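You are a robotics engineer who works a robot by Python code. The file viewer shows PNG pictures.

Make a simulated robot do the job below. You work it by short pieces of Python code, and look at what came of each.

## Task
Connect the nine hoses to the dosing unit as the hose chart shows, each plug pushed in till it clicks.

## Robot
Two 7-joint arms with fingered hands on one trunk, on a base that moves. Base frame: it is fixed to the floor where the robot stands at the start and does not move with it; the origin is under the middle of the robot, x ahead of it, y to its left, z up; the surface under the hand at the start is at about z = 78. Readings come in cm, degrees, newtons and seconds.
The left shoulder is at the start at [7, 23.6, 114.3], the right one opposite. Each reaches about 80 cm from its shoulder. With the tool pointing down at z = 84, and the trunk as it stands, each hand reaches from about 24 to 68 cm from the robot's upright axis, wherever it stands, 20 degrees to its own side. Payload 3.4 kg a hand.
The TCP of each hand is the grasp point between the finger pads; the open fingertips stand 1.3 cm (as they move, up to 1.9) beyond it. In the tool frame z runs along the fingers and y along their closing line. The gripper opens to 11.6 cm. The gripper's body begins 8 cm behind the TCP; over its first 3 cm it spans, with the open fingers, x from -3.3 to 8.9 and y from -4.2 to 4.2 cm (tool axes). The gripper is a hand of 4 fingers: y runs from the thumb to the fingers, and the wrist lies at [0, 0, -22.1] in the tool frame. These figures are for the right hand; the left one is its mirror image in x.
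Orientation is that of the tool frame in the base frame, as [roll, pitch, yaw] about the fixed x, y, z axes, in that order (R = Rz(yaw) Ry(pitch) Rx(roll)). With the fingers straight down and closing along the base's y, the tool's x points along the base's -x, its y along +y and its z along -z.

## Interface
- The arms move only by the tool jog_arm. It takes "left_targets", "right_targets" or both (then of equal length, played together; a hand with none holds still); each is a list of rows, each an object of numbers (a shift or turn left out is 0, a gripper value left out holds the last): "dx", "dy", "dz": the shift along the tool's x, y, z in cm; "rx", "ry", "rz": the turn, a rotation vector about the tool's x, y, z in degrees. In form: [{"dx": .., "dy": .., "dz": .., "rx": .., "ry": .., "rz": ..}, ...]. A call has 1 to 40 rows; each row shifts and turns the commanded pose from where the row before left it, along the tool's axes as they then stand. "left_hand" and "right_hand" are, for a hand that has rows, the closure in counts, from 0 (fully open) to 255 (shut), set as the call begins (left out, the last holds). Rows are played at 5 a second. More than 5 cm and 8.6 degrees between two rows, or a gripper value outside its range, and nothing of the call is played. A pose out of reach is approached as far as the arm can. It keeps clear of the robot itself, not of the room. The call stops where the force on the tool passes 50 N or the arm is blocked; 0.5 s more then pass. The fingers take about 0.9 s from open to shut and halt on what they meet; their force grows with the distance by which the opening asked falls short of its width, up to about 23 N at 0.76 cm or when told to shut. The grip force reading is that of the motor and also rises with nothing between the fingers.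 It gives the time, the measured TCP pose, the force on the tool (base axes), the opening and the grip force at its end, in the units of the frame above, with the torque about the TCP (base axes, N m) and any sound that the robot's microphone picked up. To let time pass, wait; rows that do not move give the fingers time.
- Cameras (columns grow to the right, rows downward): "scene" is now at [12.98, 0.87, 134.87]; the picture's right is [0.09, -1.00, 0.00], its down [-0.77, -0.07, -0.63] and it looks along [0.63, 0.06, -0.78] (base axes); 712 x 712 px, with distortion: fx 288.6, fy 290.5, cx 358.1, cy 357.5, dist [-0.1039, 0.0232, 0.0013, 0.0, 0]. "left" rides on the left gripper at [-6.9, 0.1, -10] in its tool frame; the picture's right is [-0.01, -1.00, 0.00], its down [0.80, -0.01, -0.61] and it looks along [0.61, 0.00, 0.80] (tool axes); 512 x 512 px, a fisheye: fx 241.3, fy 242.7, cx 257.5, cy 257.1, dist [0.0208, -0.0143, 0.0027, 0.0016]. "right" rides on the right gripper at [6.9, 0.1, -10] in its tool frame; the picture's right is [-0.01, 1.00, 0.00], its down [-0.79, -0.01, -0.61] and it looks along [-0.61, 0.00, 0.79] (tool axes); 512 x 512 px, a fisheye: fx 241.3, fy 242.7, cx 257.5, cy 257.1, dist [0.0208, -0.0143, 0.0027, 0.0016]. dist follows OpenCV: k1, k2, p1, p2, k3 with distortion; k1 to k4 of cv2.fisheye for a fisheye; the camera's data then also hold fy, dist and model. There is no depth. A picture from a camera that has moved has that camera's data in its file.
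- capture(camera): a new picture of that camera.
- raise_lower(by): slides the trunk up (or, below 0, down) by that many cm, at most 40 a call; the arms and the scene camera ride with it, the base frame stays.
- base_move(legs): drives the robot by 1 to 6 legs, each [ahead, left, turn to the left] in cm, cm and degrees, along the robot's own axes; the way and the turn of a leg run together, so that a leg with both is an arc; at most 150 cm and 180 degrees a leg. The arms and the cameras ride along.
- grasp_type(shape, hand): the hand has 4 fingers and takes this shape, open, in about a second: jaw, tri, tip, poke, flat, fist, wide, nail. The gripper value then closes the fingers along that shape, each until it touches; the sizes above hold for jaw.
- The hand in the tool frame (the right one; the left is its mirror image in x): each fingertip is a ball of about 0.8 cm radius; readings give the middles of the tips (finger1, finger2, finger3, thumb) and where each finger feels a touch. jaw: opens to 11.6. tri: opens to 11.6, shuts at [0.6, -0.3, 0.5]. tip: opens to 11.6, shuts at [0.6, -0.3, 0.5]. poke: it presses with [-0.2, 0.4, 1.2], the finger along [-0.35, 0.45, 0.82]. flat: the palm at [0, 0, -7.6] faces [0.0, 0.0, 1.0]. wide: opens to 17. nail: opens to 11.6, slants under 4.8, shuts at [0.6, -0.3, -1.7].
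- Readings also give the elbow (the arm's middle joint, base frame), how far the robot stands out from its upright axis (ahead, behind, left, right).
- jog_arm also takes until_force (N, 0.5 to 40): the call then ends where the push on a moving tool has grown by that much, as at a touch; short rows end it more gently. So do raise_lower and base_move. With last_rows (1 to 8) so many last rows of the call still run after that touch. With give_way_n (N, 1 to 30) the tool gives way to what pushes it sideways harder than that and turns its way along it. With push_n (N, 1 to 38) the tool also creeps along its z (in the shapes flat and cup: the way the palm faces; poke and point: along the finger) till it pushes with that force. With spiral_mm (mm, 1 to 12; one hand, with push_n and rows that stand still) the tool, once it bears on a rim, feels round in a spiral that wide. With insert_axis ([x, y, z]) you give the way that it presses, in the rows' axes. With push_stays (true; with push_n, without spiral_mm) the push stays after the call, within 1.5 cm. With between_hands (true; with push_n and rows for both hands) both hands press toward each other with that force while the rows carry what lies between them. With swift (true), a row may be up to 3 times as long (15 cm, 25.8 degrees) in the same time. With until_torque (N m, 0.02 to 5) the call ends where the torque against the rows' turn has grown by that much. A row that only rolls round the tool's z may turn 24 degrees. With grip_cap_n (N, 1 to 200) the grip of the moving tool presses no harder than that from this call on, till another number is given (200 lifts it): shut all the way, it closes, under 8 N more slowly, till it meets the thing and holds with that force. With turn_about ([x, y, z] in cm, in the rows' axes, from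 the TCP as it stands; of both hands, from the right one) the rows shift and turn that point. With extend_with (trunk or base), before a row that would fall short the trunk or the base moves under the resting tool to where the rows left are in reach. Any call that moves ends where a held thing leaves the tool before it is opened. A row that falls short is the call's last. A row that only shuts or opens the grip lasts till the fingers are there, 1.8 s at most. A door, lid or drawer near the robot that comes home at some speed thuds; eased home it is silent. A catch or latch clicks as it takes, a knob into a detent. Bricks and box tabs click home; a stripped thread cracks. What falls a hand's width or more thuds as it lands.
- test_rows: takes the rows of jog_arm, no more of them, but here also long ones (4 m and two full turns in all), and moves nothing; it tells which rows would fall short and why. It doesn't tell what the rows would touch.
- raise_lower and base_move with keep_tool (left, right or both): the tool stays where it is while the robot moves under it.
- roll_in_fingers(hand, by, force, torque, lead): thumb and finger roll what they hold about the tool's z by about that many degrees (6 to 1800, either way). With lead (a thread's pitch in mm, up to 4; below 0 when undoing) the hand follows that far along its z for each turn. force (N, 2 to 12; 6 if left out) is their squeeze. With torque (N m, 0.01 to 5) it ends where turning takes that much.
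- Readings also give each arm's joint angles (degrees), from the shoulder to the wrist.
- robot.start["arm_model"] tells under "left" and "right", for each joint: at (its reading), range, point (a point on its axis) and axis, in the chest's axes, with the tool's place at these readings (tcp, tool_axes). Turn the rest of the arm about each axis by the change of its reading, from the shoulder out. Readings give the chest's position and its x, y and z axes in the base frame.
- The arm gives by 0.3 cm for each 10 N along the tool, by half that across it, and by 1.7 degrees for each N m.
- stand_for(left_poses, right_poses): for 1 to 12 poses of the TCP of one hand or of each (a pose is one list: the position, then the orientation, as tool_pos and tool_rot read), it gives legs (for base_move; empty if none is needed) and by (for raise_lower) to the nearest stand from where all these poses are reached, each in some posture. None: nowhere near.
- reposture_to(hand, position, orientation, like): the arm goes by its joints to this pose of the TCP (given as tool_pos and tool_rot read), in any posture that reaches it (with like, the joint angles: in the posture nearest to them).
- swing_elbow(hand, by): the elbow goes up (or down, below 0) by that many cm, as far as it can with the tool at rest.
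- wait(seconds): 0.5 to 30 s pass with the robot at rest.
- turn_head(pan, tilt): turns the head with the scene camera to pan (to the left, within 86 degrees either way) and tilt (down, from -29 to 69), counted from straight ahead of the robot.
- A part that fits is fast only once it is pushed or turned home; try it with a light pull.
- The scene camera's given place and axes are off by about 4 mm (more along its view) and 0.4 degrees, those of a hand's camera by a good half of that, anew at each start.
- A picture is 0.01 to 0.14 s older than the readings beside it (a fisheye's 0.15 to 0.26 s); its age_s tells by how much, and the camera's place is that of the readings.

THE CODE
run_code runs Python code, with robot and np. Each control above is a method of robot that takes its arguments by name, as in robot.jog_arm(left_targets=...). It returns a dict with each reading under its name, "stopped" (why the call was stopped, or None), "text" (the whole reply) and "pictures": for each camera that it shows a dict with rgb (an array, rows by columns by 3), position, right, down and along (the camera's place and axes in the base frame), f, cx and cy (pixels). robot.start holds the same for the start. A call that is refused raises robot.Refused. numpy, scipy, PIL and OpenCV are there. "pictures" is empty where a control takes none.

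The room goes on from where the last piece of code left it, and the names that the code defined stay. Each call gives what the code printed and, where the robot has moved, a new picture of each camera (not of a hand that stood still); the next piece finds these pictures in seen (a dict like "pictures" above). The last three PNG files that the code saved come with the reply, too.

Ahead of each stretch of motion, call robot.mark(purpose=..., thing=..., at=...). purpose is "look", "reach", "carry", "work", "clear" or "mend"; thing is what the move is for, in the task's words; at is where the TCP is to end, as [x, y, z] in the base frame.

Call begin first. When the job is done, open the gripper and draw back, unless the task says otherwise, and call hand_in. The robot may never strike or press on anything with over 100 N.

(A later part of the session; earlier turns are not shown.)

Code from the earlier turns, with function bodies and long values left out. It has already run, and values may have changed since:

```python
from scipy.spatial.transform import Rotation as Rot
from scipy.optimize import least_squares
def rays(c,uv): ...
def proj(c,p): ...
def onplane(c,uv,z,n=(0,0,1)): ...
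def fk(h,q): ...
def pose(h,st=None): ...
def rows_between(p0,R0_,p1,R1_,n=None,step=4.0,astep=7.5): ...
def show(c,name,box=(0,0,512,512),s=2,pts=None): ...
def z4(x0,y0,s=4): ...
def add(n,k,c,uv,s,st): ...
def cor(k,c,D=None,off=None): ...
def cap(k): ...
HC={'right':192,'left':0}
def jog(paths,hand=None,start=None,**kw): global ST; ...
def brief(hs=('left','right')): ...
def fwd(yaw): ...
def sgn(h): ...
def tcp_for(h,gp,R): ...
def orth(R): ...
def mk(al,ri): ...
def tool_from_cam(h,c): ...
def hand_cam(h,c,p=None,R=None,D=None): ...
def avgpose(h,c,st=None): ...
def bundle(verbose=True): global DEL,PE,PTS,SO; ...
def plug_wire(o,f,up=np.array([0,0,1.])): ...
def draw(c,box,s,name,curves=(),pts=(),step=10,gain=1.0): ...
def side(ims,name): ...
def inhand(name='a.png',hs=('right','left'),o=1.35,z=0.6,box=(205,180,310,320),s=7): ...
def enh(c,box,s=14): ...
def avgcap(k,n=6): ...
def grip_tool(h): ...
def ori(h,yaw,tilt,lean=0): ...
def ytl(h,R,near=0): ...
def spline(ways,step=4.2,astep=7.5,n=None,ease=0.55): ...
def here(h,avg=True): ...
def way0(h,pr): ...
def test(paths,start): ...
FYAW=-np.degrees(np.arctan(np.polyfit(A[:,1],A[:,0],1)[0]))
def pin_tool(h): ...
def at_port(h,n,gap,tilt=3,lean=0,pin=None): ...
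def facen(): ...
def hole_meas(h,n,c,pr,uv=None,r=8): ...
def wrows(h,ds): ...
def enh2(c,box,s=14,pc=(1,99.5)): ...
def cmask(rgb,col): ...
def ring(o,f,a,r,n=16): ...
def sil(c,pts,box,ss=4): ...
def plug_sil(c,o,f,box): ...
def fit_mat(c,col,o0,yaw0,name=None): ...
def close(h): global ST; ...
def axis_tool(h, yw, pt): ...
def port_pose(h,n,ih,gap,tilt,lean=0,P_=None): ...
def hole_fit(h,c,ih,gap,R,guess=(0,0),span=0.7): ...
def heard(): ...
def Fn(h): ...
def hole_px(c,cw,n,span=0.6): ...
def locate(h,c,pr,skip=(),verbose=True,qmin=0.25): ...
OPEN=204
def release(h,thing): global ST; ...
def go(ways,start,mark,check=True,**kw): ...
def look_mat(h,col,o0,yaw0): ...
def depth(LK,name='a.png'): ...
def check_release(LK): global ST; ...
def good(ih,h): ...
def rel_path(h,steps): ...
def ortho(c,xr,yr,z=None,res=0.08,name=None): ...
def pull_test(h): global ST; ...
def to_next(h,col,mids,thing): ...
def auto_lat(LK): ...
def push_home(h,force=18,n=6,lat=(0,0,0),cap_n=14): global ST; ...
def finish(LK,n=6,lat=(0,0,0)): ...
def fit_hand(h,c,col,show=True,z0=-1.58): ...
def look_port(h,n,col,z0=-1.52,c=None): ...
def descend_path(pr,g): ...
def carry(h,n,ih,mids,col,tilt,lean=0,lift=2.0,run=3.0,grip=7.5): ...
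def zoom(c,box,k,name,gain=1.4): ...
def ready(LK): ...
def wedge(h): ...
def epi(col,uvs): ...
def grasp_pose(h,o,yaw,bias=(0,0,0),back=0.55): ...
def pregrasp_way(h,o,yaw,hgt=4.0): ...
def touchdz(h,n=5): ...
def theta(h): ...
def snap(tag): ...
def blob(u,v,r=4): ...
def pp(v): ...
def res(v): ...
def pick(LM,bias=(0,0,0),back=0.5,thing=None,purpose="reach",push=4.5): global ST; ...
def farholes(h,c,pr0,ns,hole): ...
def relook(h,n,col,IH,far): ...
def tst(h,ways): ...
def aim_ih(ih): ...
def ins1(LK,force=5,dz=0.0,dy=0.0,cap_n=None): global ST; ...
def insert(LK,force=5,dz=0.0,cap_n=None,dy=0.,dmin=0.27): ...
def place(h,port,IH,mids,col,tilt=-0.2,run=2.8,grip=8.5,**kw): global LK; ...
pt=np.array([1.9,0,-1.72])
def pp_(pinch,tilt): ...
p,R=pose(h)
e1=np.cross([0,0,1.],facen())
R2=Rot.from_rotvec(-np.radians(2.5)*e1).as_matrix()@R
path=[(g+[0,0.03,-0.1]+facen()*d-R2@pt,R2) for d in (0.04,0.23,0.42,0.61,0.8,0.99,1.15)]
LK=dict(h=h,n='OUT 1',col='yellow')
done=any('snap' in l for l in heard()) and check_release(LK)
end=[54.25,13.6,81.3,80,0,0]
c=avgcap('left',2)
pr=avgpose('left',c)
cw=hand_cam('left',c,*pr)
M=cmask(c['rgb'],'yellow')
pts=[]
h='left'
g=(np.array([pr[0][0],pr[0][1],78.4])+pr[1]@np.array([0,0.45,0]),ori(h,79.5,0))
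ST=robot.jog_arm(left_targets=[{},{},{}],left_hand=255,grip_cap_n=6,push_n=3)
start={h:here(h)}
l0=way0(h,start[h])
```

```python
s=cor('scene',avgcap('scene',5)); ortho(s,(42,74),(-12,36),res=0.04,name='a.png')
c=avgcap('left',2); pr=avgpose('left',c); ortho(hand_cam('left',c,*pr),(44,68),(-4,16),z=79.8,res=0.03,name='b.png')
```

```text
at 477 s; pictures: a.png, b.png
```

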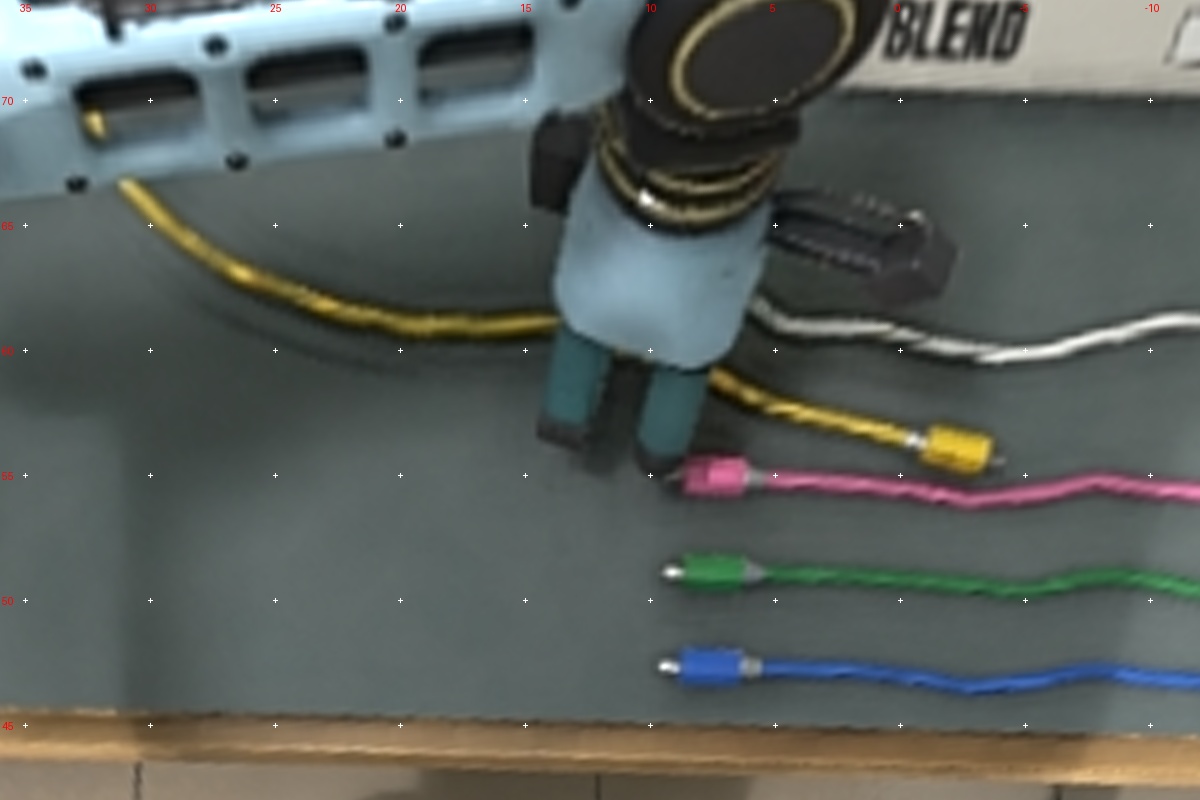

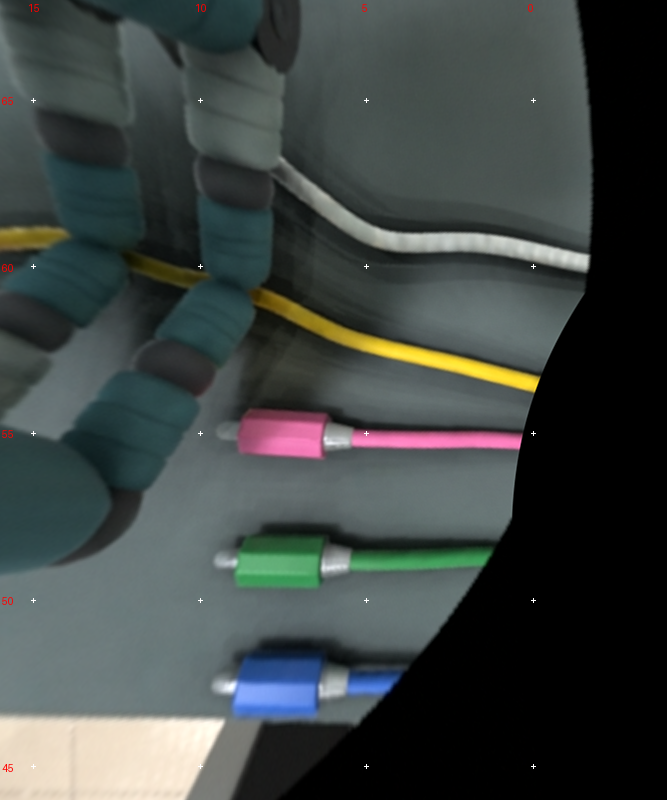

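```python
start={h:here(h)}; l0=way0(h,start[h])
go({h:[l0,[60.1,10.5,84,88,-14,0],[60.1,10.4,82,92,-8,0],[59.9,10.3,79.3,88,0,0]]},start,dict(purpose="mend",thing="second yellow hose: lay its free end in its lane",at=[59.9,10.3,79.3]))
s=cor('scene',avgcap('scene',4)); ortho(s,(42,74),(-12,36),res=0.04,name='a.png')
```

```text
t 478.6 stopped: None | base [18.77, 16.01, 0.1]
  left [60.0, 10.36, 79.21] [-179.8, 0.2, 87.8] F [0.2, 0.1, 0.2]  M [-0.01, 0.0, 0.02] w 0.0 g 6.3 
    tips [[-1.91, 0.89, -1.55], [1.94, 0.72, -1.62], [1.92, -0.66, -1.67], [-1.85, -0.46, -1.73]] q [67.1, 6.0, -88.2, 84.4, 67.4, -86.9, 76.5]
at 479 s; pictures: scene, left, a.png
```

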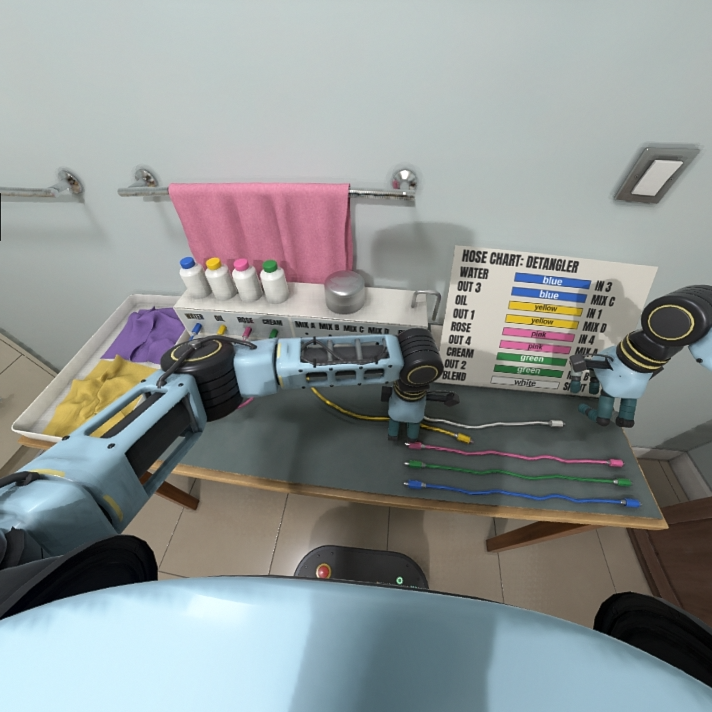

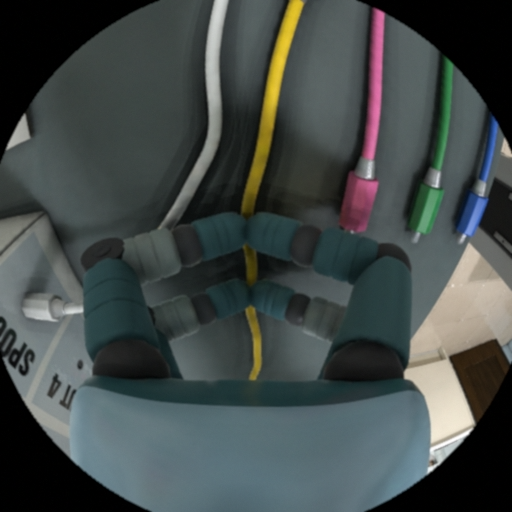

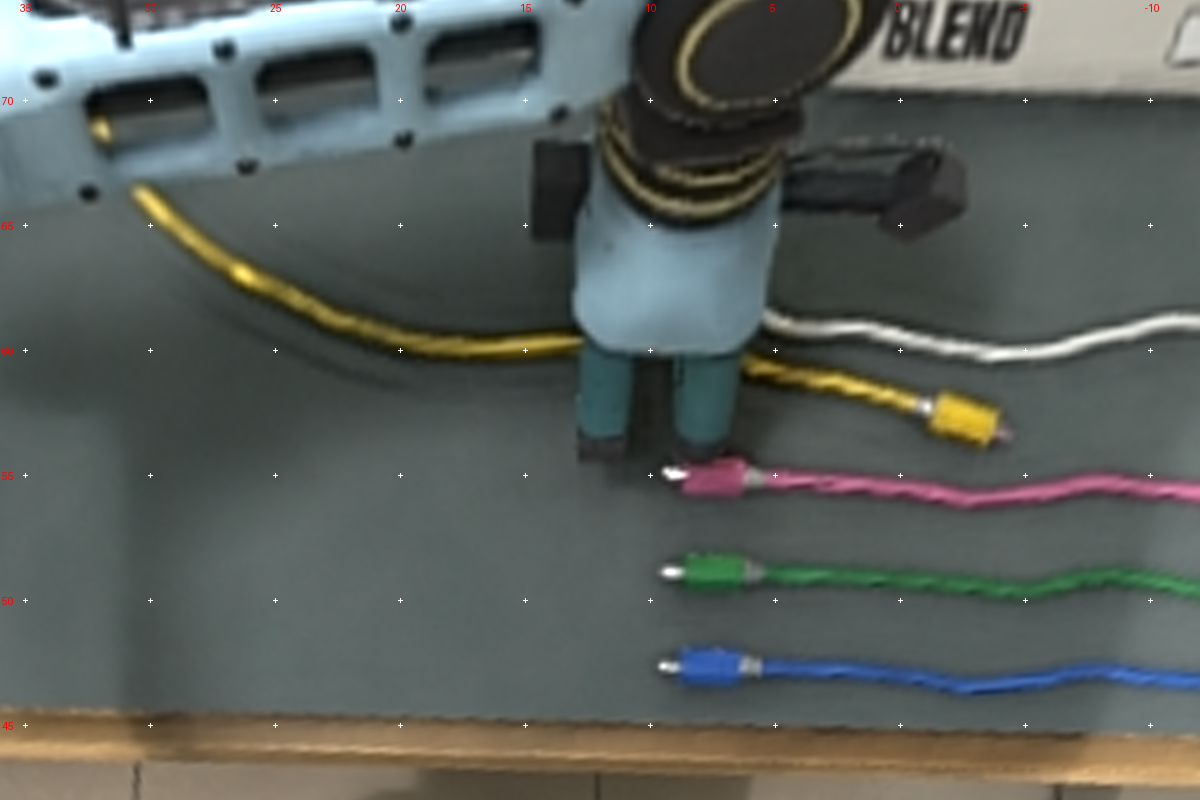

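```python
robot.mark(purpose="clear",thing="second yellow hose",at=ST['left_tool_pos'])
ST=robot.jog_arm(left_targets=[dict(dz=0.3),{}],left_hand=OPEN); HC[h]=OPEN
start={h:here(h)}; l0=way0(h,start[h]); oG=PTS['gRl']-1.2*fwd(88.6); end=pregrasp_way(h,oG,88.6,hgt=3.5)
go({h:[l0,[59.3,9.8,82,88,0,0],[54.5,6.8,83.2,88.3,-1,0],end]},start,dict(purpose="reach",thing="second green hose plug",at=[float(a) for a in np.round(end[:3],1)]))
LM=look_mat(h,'green',oG,88.6)
```

```text
t 481.1 stopped: None | base [18.77, 16.01, 0.1]
  left [50.91, 4.84, 81.98] [179.9, 1.3, 88.4] F [-0.2, 0.7, 0.1]  M [-0.03, -0.01, 0.0] w 2.32 g 0.1 
    tips [[-1.88, 2.04, -1.79], [1.92, 2.02, -1.7], [1.89, -1.98, -1.66], [-1.9, -2.01, -1.63]] q [66.2, -1.5, -89.3, 94.4, 66.1, -91.6, 93.5]
plug [50.9   5.96 80.09] 88.5 score -1.7 vs expected [-0.18 -0.33]
at 481 s; pictures: scene, left, a.png
```

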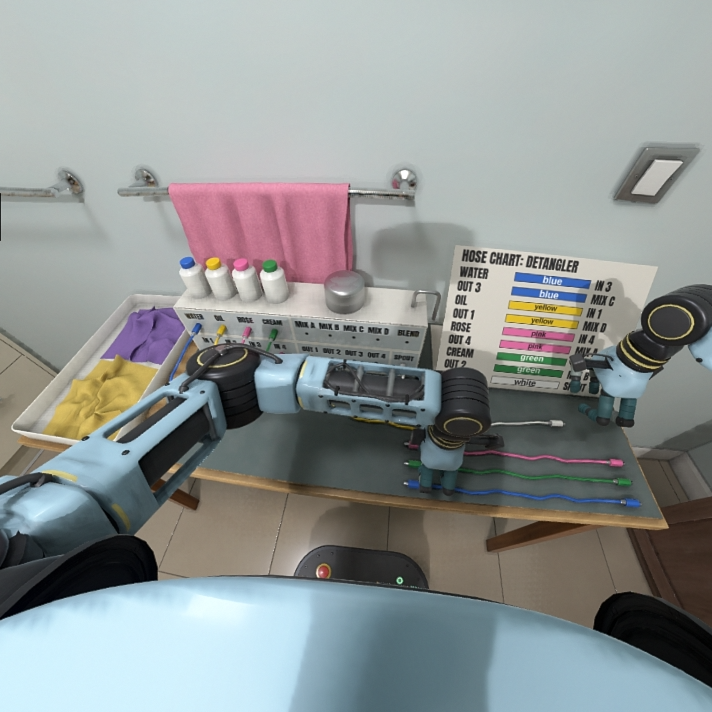

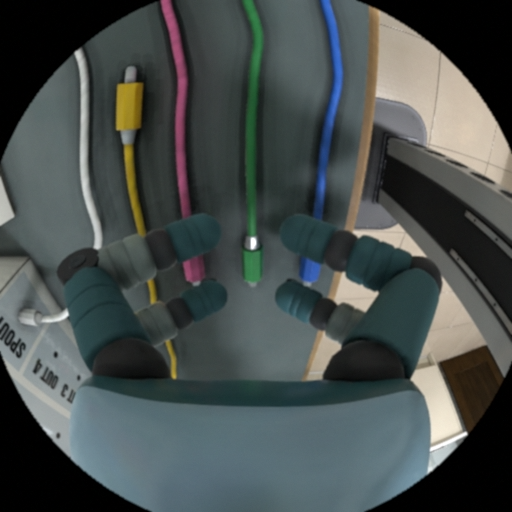

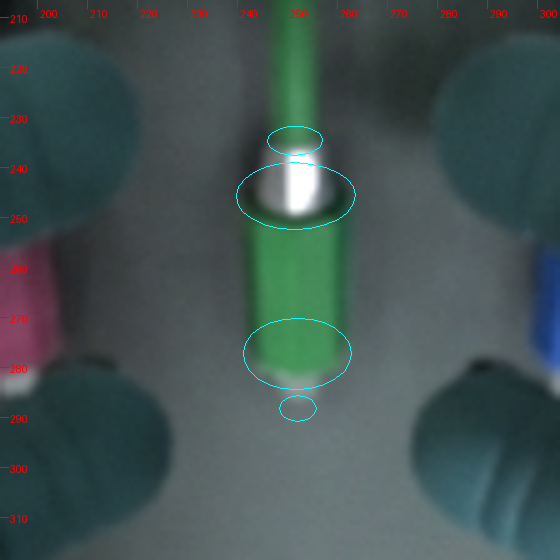

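```python
def pick(LM,bias=(0,0,0),back=0.5,thing=None,purpose="reach",push=4.5,narrow=None):
    global ST
    h=LM['h']; g=grasp_pose(h,LM['o'],LM['yaw'],bias,back)
    robot.mark(purpose=purpose,thing=thing or "%s hose plug"%LM['col'],at=g[0].round(1).tolist())
    jog({h:descend_path(LM['pr'],g)},start={h:LM['pr']},until_force=3.5,hand={h:narrow} if narrow else None); brief((h,))
    if ST[h+'_tool_pos'][2]>78.9: print('STOPPED HIGH'); return None
    if narrow:
        ST=robot.jog_arm(**{h+'_targets':[{}]*4,h+'_hand':255},grip_cap_n=3,push_n=push); HC[h]=255; brief((h,))
        ST=robot.jog_arm(**{h+'_targets':[{}]*2},grip_cap_n=5.5,push_n=push); brief((h,))
    else:
        ST=robot.jog_arm(**{h+'_targets':[{},{},{}],h+'_hand':255},grip_cap_n=5,push_n=push); HC[h]=255; brief((h,))
    c=cap(h); ih=fit_hand(h,c,LM['col'])
    if ih:
        ih['im'].save('b.png'); ih['pr']=avgpose(h,c); t=np.array(ST[h+'_fingertips'])
        ih['zb']=ih['pr'][0][2]+(ih['pr'][1]@t[1:3].mean(0))[2]; print('ball height %.2f'%ih['zb'])
    return ih
def insert(LK,force=5,dz=0.0,cap_n=None,dy=0.,dmin=0.27):
    h=LK['h']
    try: d=ins1(LK,force=force,dz=dz,cap_n=cap_n,dy=dy)
    except TypeError: print('PLUG LEFT THE PINCH'); return False
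    if d<dmin: print('NOT DEEP ENOUGH'); return False
    if ST[h+'_finger_force']<6.5: print('SQUEEZE WAS CUT'); return False
    return finish(LK,n=6,lat=auto_lat(LK))
done=False
IH=pick(LM,(0,0,0),back=0.5,thing="second green hose plug",narrow=215)
if good(IH,'left') and IH['zb']<80.3:
    done=place('left','OUT 2',IH,[[51,17,82.5,82,-1,0],[53.8,24.8,83.2,48,-0.5,0],[59,26.7,83,13,-0.3,0]],'green')
print(done)
```

```text
t 483.8 stopped: stopped in row 8 (left hand): the force on the tool changed by as much as was asked; the commanded pose now lies on the row's line, as far along as the tool got | base [18.77, 16.0, 0.1]
  left [50.97, 4.58, 78.65] [179.9, 1.3, 88.4] F [0.3, 0.3, 1.6]  M [0.03, 0.05, 0.03] w 1.83 g 0.0 
    tips [[-1.89, 1.72, -1.65], [1.87, 1.79, -1.64], [1.92, -1.67, -1.75], [-1.91, -1.66, -1.71]] q [63.3, -2.2, -92.0, 90.8, 63.2, -88.1, 92.0]
  >> left_touch: [-, -, [1.93, -3.53, -2.04], -]
  >> stopped in row 8 (left hand): the force on the tool changed by as much as was asked; the commanded pose now lies on the row's line, as far along as the tool got
t 485.5 stopped: None | base [18.77, 16.0, 0.1]
  left [50.84, 4.64, 78.55] [179.9, 1.3, 88.4] F [0.1, 0.0, 4.5] [0.21, -0.17, 2.59] M [0.07, 0.01, 0.03] w 0.28 g 3.0 
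    tips [[-1.87, 0.73, -1.81], [1.91, 1.13, -1.76], [1.89, -1.19, -1.84], [-1.96, -0.66, -1.84]] q [63.3, -2.3, -92.1, 90.6, 63.1, -88.0, 91.9]
  >> left_touch: [-, [1.94, 0.77, -1.66], [1.92, -0.68, -1.56], -]
t 486.1 stopped: None | base [18.77, 16.0, 0.1]
  left [50.83, 4.64, 78.55] [180.0, 1.2, 88.5] F [1.7, 0.2, 4.8] [0.12, -0.56, 5.02] M [0.12, 0.03, -0.01] w 0.22 g 5.6 
    tips [[-1.87, 0.73, -1.81], [1.91, 1.13, -1.76], [1.89, -1.19, -1.84], [-1.96, -0.66, -1.84]] q [63.3, -2.3, -92.1, 90.6, 63.1, -88.1, 91.9]
  >> left_touch: [-, [1.94, 0.76, -1.6], [1.93, -0.63, -1.52], -]
in hand: back 0.56 y -0.03 z -1.57 yaw 0.5 pitch -0.4 pin [ 4.96 -0.01 -1.55]
ball height 80.25
t 492.0 stopped: None | base [18.77, 16.0, 0.1]
  left [66.05, 26.4, 81.85] [179.6, 0.1, -0.6] F [0.0, -0.9, -0.7]  M [-0.01, -0.02, 0.02] w 0.1 g 8.6 
    tips [[-1.87, 0.73, -1.81], [1.87, 1.21, -1.72], [1.88, -1.11, -1.69], [-1.96, -0.66, -1.84]] q [75.8, 33.2, -91.0, 94.7, 77.5, -81.8, -28.1]
  >> left_touch: [-, [1.92, 0.59, -1.45], [2.0, -0.6, -1.5], -]
in hand: back 0.56 y 0.03 z -1.34 yaw -2.9 pitch -4.7 pin [ 4.94 -0.13 -1.09]
landmarks [('OUT 2', 0.44, 0.1), ('OUT 3', 0.44, 0.1)] shift [-0.28 -0.17  0.01  0.02 -0.01 -0.03]
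gap 1.49 offset (left,up) by map [-0.12  0.8 ] seen [-0.13  0.79] q 5.0 plug heading 3.7 pitch -4.8
sunk by 0.23 theta [24. 20.]
NOT READY
False
at 492 s; pictures: scene, left, b.png, c.png
```

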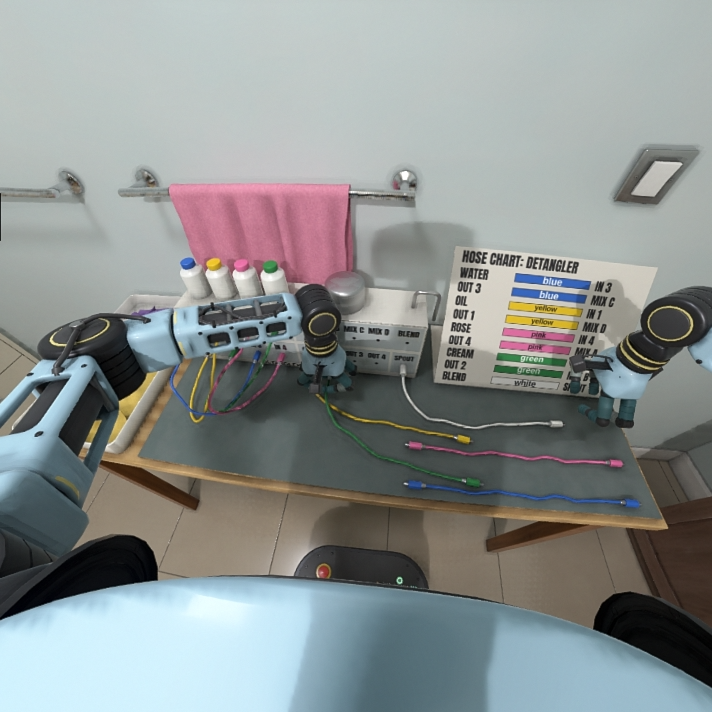

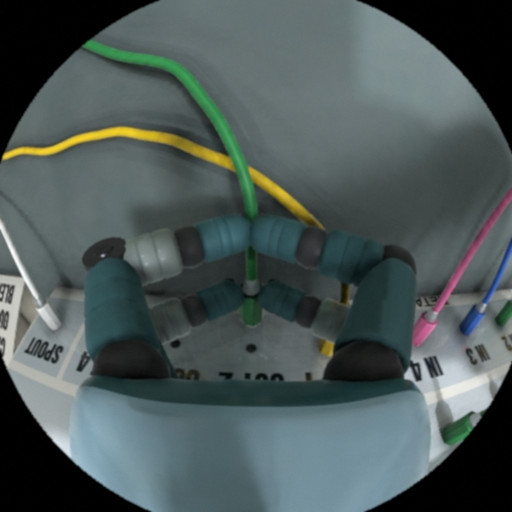

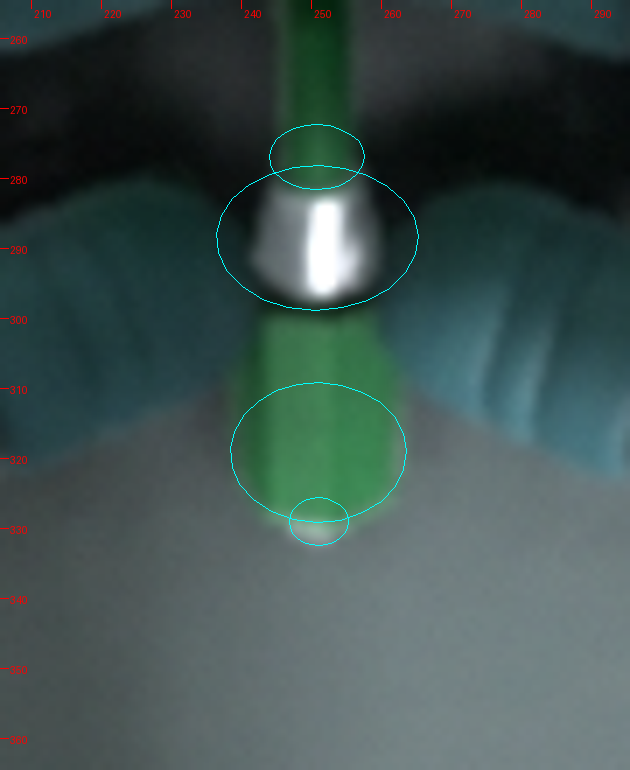

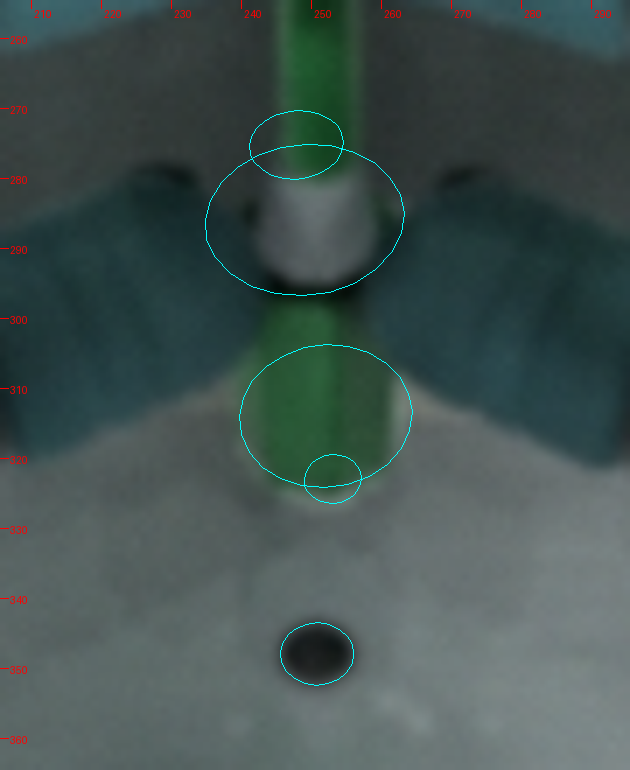

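```python
h='left'; n_=facen(); e1=np.cross([0,0,1.],n_)
def nudge(h,pin,d,dtilt=0,dyaw=0,n=2,**kw):
    p,R=pose(h); g=p+R@pin; path=[]
    for k in range(1,n+1):
        f=k/n; R1=Rot.from_rotvec(np.radians(dyaw*f)*np.array([0,0,1.])).as_matrix()@Rot.from_rotvec(-np.radians(dtilt*f)*e1).as_matrix()@R
        path.append((g+np.array(d)*f-R1@pin,R1))
    jog({h:path},**kw); brief((h,))
robot.mark(purpose="work",thing="green hose plug into OUT 2",at=[68.6,26.3,82.3])
nudge(h,LK['ih']['pin'],np.array([0,-0.07,0.72])+n_*0.65,dtilt=3.5,dyaw=-1)
c=avgcap(h,5); LK=look_port(h,'OUT 2','green',c=c,ref=IH); print(theta(h))
draw(hand_cam(h,c),(226,270,276,355),11,'a.png',gain=2.2)
```

```text
t 492.8 stopped: None | base [18.77, 16.01, 0.1]
  left [66.66, 26.65, 82.31] [179.5, -3.3, -1.4] F [0.0, 0.8, 0.7]  M [-0.01, 0.03, 0.02] w 0.1 g 8.4 
    tips [[-1.87, 0.73, -1.81], [1.87, 1.21, -1.72], [1.88, -1.11, -1.69], [-1.96, -0.66, -1.84]] q [76.3, 34.0, -91.2, 96.8, 74.7, -80.6, -27.4]
  >> left_touch: [-, [1.88, 0.57, -1.61], [1.86, -0.65, -1.49], -]
in hand: back 0.56 y 0.03 z -1.33 yaw -3.5 pitch -4.9 pin [ 4.94 -0.16 -1.07]
landmarks [('OUT 2', array([251.97, 331.76]), 0.39900532364845276)]
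gap 0.63 offset (left,up) by map [-0.28  0.05] seen [-0.11  0.15] q 5.2 plug heading 3.4 pitch -1.6
[10. 23.]
at 493 s; pictures: scene, left, c.png, a.png
```

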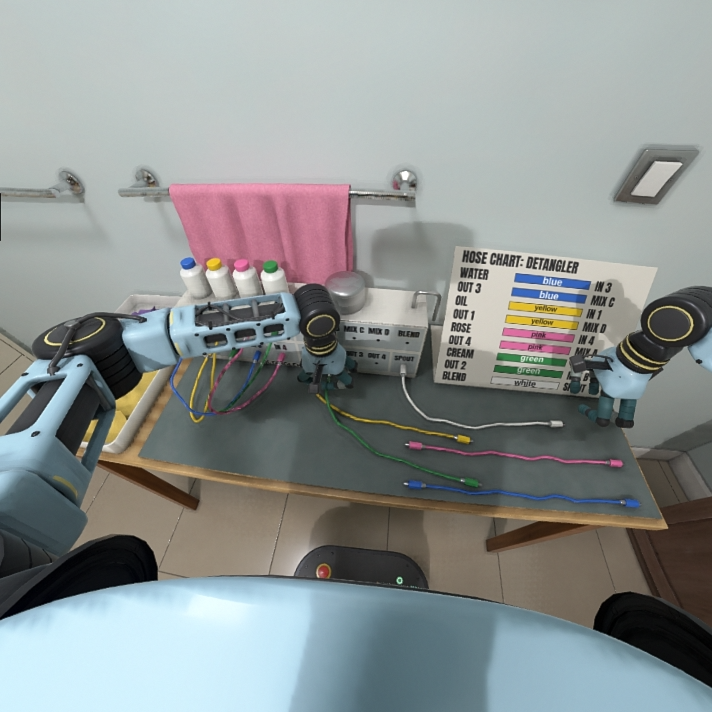

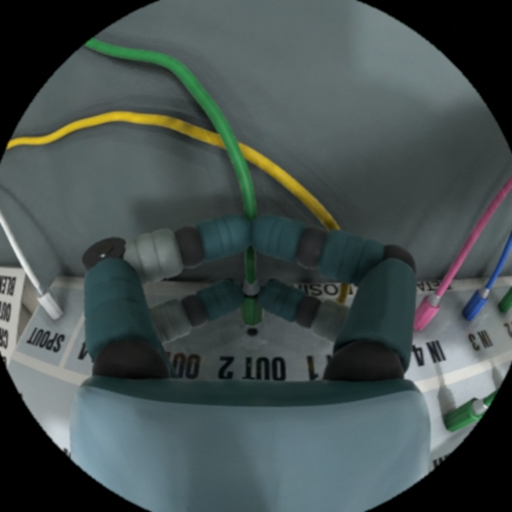

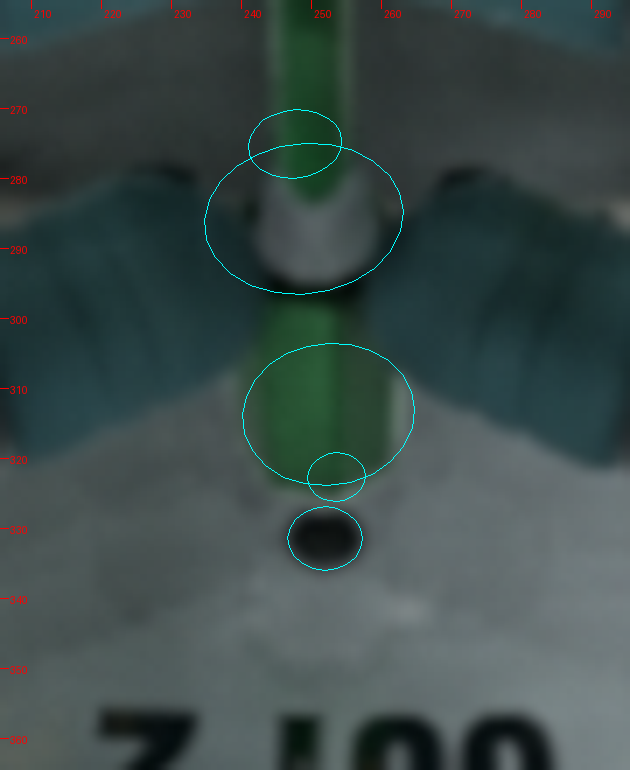

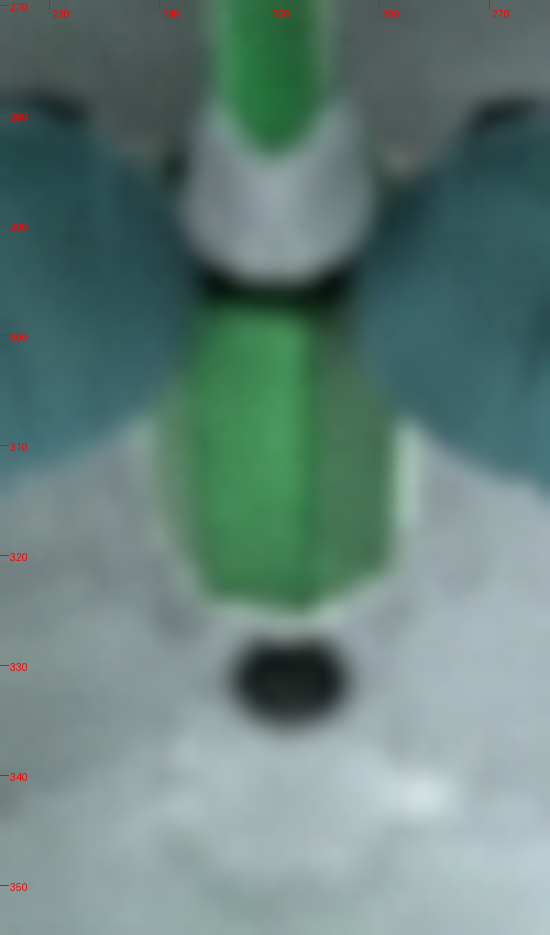

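```python
lat=np.array([0,0.0,-0.11]); pr1=LK['pr0']
p,R=pose(h); jog({h:[(p+d,R) for d in np.cumsum([lat+n_*0.35,n_*0.28,n_*0.18]+[n_*0.12]*7,0)]},until_force=5); brief((h,)); print(theta(h))
c=avgcap(h,3); pr2=avgpose(h,c); ih2=fit_hand(h,c,'green',z0=-1.34,show=False); draw(hand_cam(h,c),(226,260,276,345),11,'a.png',gain=2.2)
print('travel',pr2[0]-pr1[0]); prL,ob=locate(h,c,pr2,skip=('OUT 2',)); print('hole in tool',prL[1].T@(PTS['OUT 2']-prL[0]))
```

```text
t 494.8 stopped: stopped in row 7 (left hand): the force on the tool changed by as much as was asked; the commanded pose now lies on the row's line, as far along as the tool got | base [18.77, 16.01, 0.1]
  left [67.66, 26.59, 82.28] [179.5, -3.4, -1.4] F [-0.8, 0.2, 0.3]  M [0.01, -0.01, 0.02] w 0.1 g 8.3 
    tips [[-1.87, 0.73, -1.81], [1.87, 1.21, -1.72], [1.88, -1.11, -1.69], [-1.96, -0.66, -1.84]] q [76.2, 32.9, -90.9, 94.0, 74.9, -80.4, -29.0]
  >> left_touch: [-, [1.92, 0.6, -1.5], [1.88, -0.6, -1.44], -]
  >> stopped in row 7 (left hand): the force on the tool changed by as much as was asked; the commanded pose now lies on the row's line, as far along as the tool got
[20. 26.]
in hand: back 0.56 y 0.02 z -1.32 yaw -3.5 pitch -2.6 pin [ 4.96 -0.16 -1.18]
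travel [ 0.97  0.03 -0.09]
landmarks [('MIX D', array([ 66.17, 420.01]), 0.3583294153213501)]
hole in tool [ 4.61  0.19 -1.22]
at 495 s; pictures: scene, left, a.png
```

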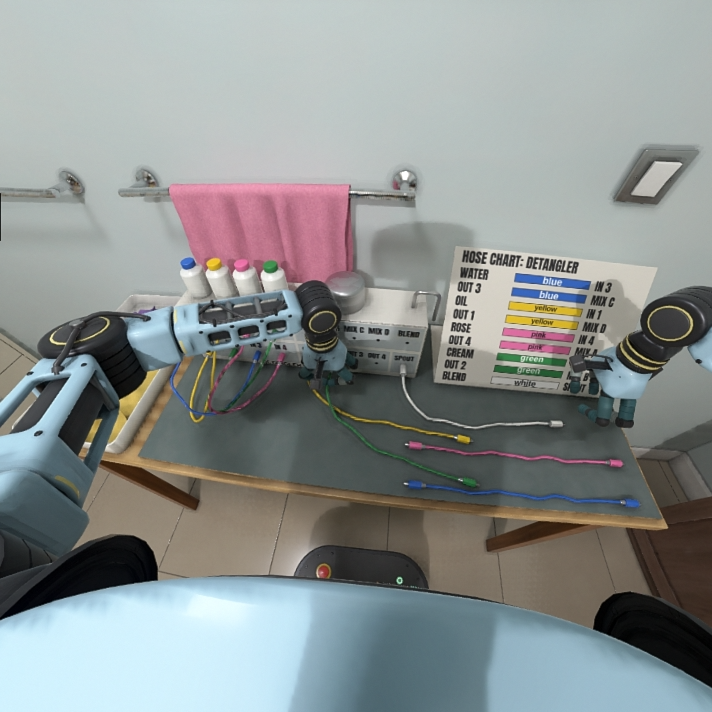

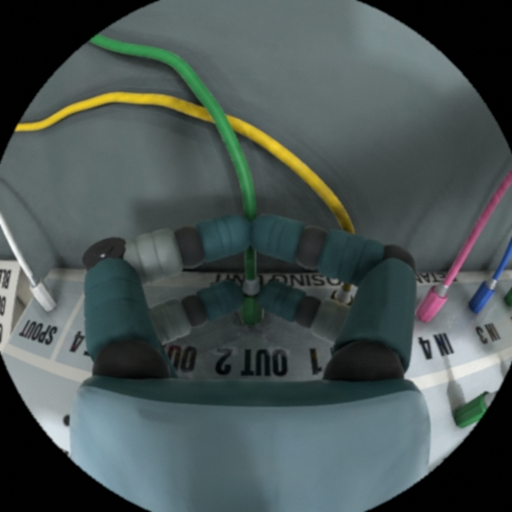

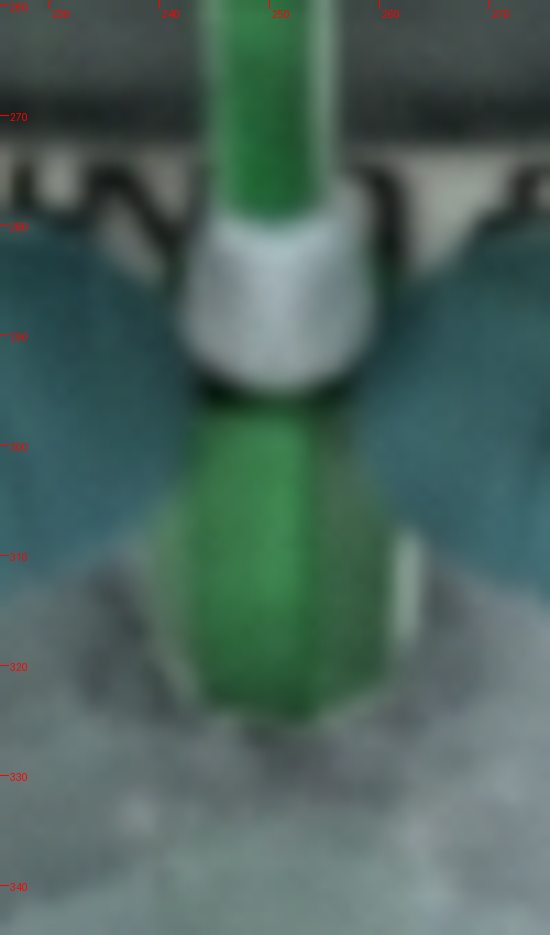

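```python
ok=push_home(h,n=6); print(theta(h))
c=avgcap(h,2); draw(hand_cam(h,c),(226,260,276,345),11,'a.png',gain=2.2)
done=ok and check_release(LK); print(done)
```

```text
t 496.8 stopped: None | base [18.76, 16.01, 0.1]
  left [68.71, 26.48, 82.3] [179.5, -3.5, -1.4] F [-5.5, 0.8, 3.8]  M [0.01, -0.13, 0.06] w 0.03 g 13.8 
    tips [[-1.92, 0.51, -1.75], [1.9, 0.99, -1.8], [1.84, -0.97, -1.8], [-1.92, -0.64, -1.8]] q [76.3, 31.5, -90.4, 90.9, 75.3, -80.4, -30.7]
  >> left_touch: [-, [2.2, 0.62, -0.96], [2.24, -0.71, -1.07], -]
[66. 70.]
False
at 497 s; pictures: scene, left, a.png
```

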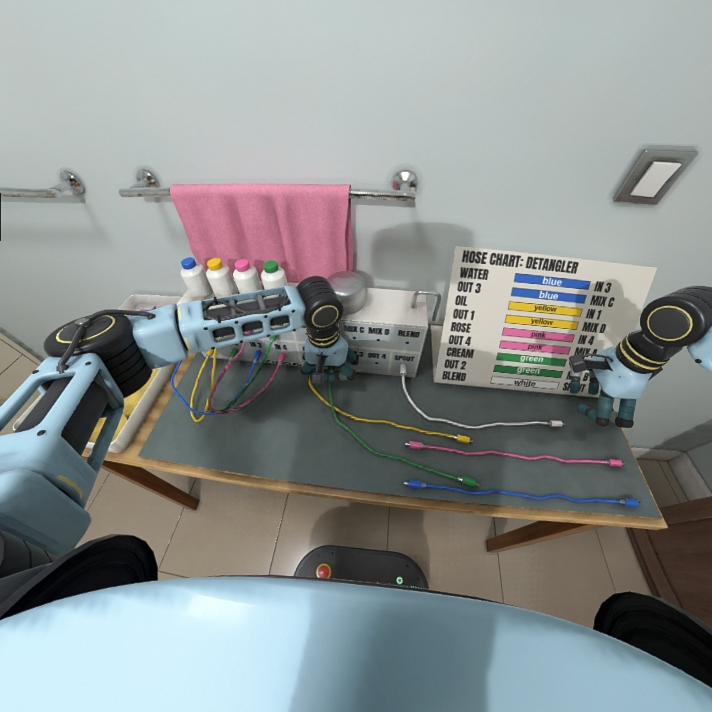

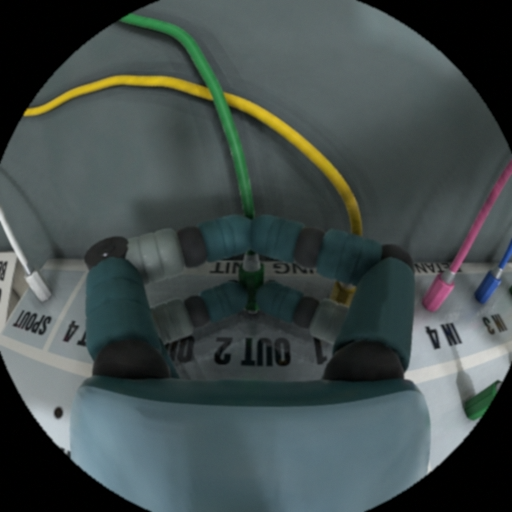

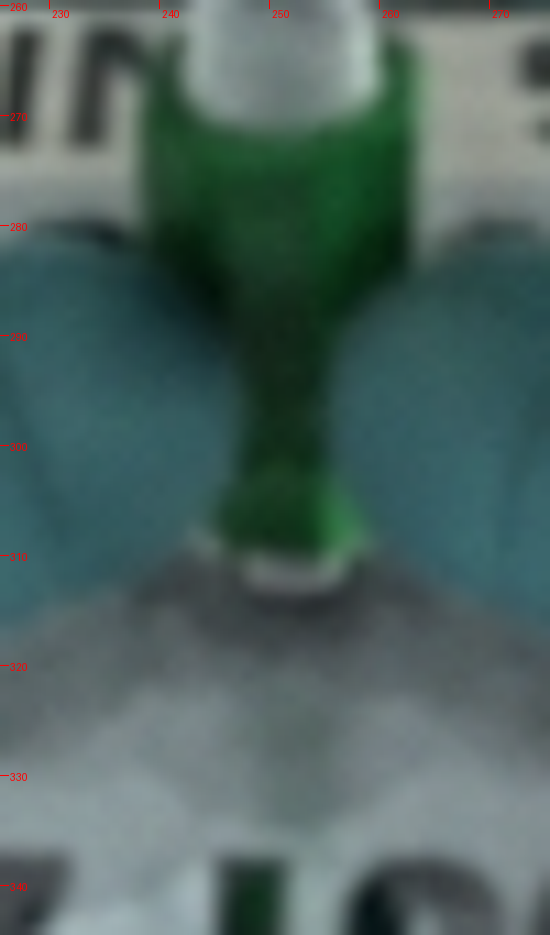

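```python
robot.mark(purpose="mend",thing="green hose plug in OUT 2",at=[68.0,26.4,81.6])
ST=robot.jog_arm(left_targets=wrows(h,[[-0.1,0,0.25],[-0.05,0,0.15]]))
ST=robot.jog_arm(left_targets=[{}]+wrows(h,[[-0.2,0,0],[-0.4,0,-0.2],[-0.4,0,-0.3]]),left_hand=OPEN); HC[h]=OPEN; brief((h,))
def seat(h,n):
    c=avgcap(h,4); pr0=avgpose(h,c); prL,ob=locate(h,c,pr0,skip=(n,)); cw=hand_cam(h,c,*prL); u0=251 if h=='left' else 262
    draw(cw,(u0-30,260,u0+30,355),10,'a.png',[],[PTS[n]],step=5,gain=2.0); print(prL[0],ytl(h,prL[1])); return cw,prL
cw,prL=seat(h,'OUT 2')
```

```text
t 499.9 stopped: None | base [18.77, 16.01, 0.1]
  left [67.82, 26.55, 82.05] [179.5, -3.3, -1.4] F [-0.5, -0.5, 0.1]  M [0.0, 0.04, 0.01] w 2.38 g 0.0 
    tips [[-1.83, 1.92, -1.78], [1.9, 1.98, -1.66], [1.9, -2.01, -1.84], [-1.93, -1.99, -1.71]] q [75.9, 32.7, -90.6, 93.6, 74.7, -80.4, -29.3]
landmarks [('MIX D', array([ 65.14, 420.22]), 0.4441174566745758)]
[67.82 26.58 81.99] [-1.42  3.28  0.45]
at 500 s; pictures: scene, left, a.png
```

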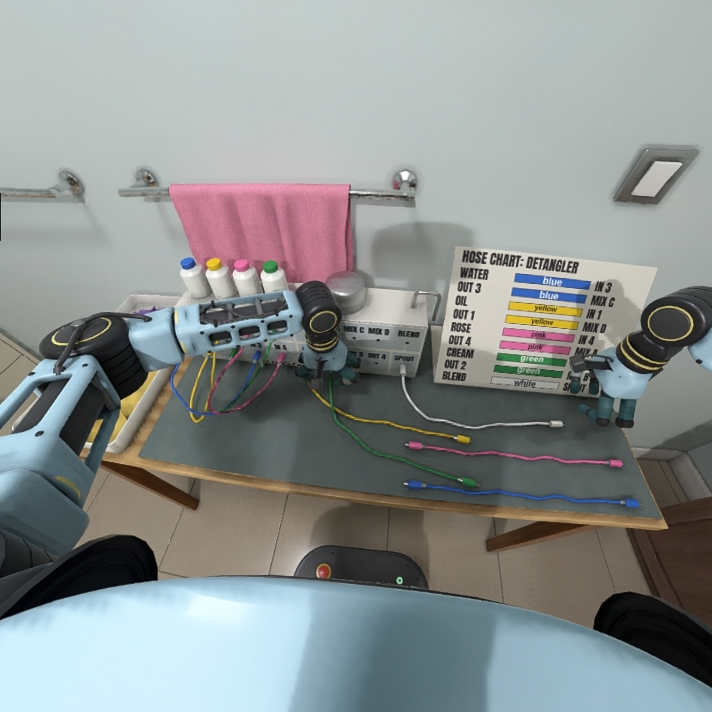

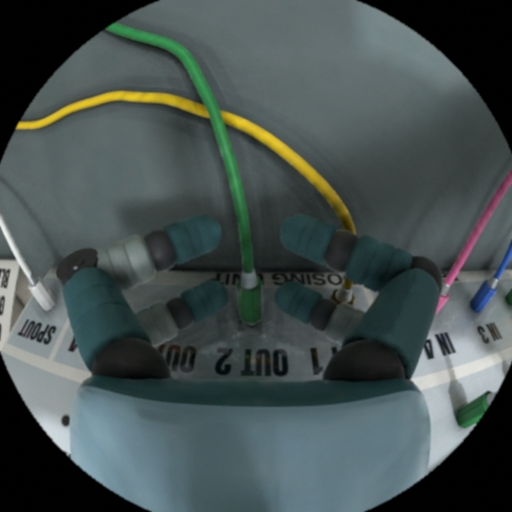

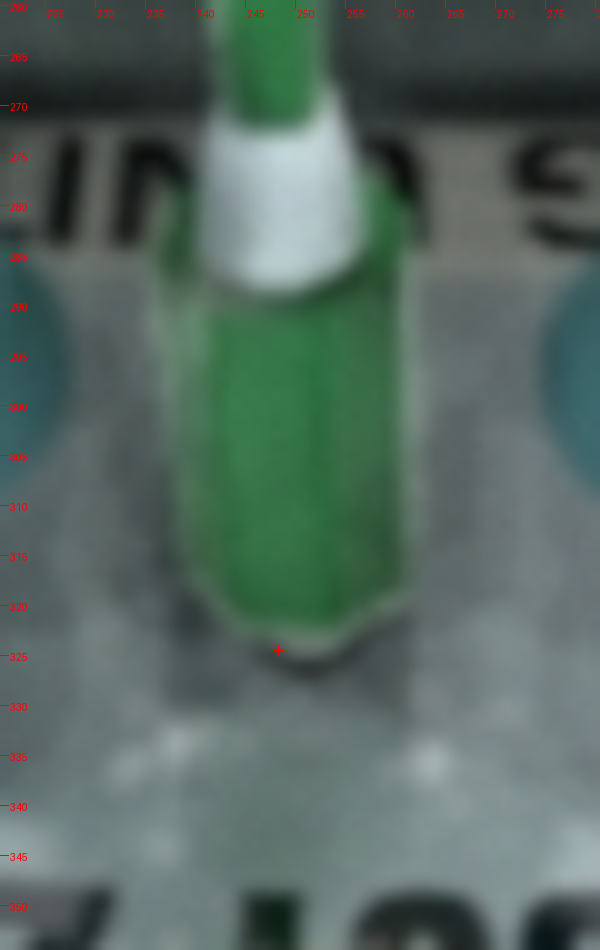

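```python
def solve_seat(h,n,cw,pr,uvh,ur,vr,vf):
    # shift the pose so that the hole lies on its seen ray
    d=rays(cw,uvh)[0]; w=PTS[n]-cw['position']; sh=w-(w@d)*d; pr2=(pr[0]+sh,pr[1]); c2=dict(cw,position=cw['position']+sh)
    def geo(v):
        f=np.cos(np.radians(v[1]))*fwd(FYAW+v[2])+[0,0,np.sin(np.radians(v[1]))]; up=np.cross(f,e1); up/=np.linalg.norm(up); m=PTS[n]+[0,0,-0.06]
        return m-f*v[0],m-f*(v[0]+2.3),f,up
    def res(v):
        a,b,f,up=geo(v); return [proj(c2,a+up*.68)[0][1]-vf,proj(c2,b+up*.68)[0][1]-vr,proj(c2,b)[0][0]-ur]
    v=least_squares(res,[.5,8,0]).x; a,b,f,up=geo(v); print('shift',sh,'out %.2f droop %.1f yaw %.1f'%tuple(v)); return pr2,b+f*0.4,v
def regrasp(h,n,col,pr2,pinch,v):
    global ST
    pt=np.array([1.9*sgn(h),0,-1.72])
    def pp_(q,tilt): R=ori(h,FYAW,tilt); return np.array(q)-R@pt,R
    G=pp_(pinch+[0,0,-0.08],min(8,v[1]))
    robot.mark(purpose="mend",thing="%s hose plug in %s"%(col,n),at=G[0].round(1).tolist())
    jog({h:rows_between(*pr2,*G,n=2)},start={h:pr2})
    ST=robot.jog_arm(**{h+'_targets':[{},{}],h+'_hand':255},grip_cap_n=8); HC[h]=255; brief((h,)); print(theta(h))
    L_=pp_(PTS[n]-facen()*np.linalg.norm(PTS[n]-pinch)+[0,0,-0.15],2)
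    robot.mark(purpose="work",thing="%s hose plug into %s"%(col,n),at=(L_[0]+0.6*facen()).round(1).tolist())
    jog({h:rows_between(*G,*L_,n=2)},start={h:G}); brief((h,)); print(theta(h))
    c=avgcap(h,2); ih=fit_hand(h,c,col,z0=-1.68)
    if ih: ih['im'].save('b.png')
    return ih
pr2,pinch,v=solve_seat(h,'OUT 2',cw,prL,(251.3,322.6),248.3,290.3,322.5); print(pinch)
ih=regrasp(h,'OUT 2','green',pr2,pinch,v)
```

```text
shift [ 0.06 -0.17  0.1 ] out 0.66 droop 9.4 yaw 2.5
[69.69 26.28 83.22]
t 502.7 stopped: None | base [18.77, 16.01, 0.1]
  left [67.88, 26.51, 81.14] [-179.8, -7.9, -1.4] F [0.9, 0.2, 0.5] [0.01, 0.05, 0.04] M [0.01, 0.06, 0.02] w 0.25 g 7.8 
    tips [[-1.88, 1.09, -1.7], [1.87, 1.21, -1.79], [1.9, -1.31, -1.69], [-1.88, -0.75, -1.66]] q [75.1, 33.6, -92.1, 96.9, 68.9, -77.9, -25.4]
  >> left_touch: [-, [1.78, 0.64, -1.78], [1.87, -0.69, -1.88], -]
[  1. -17.]
t 503.5 stopped: None | base [18.77, 16.0, 0.1]
  left [67.7, 26.49, 81.84] [-179.8, -2.0, -1.5] F [0.7, -0.8, -0.4]  M [-0.01, 0.05, -0.06] w 0.27 g 7.7 
    tips [[-1.88, 1.09, -1.7], [1.94, 1.15, -1.7], [1.9, -1.31, -1.69], [-1.88, -0.75, -1.66]] q [75.5, 31.9, -90.5, 92.4, 75.3, -81.3, -29.8]
  >> left_touch: [-, [1.94, 0.74, -1.83], [1.85, -0.69, -1.85], -]
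[-18. -14.]
in hand: back 0.27 y -0.10 z -1.65 yaw 2.5 pitch -1.5 pin [ 5.24  0.05 -1.56]
at 504 s; pictures: scene, left, b.png
```

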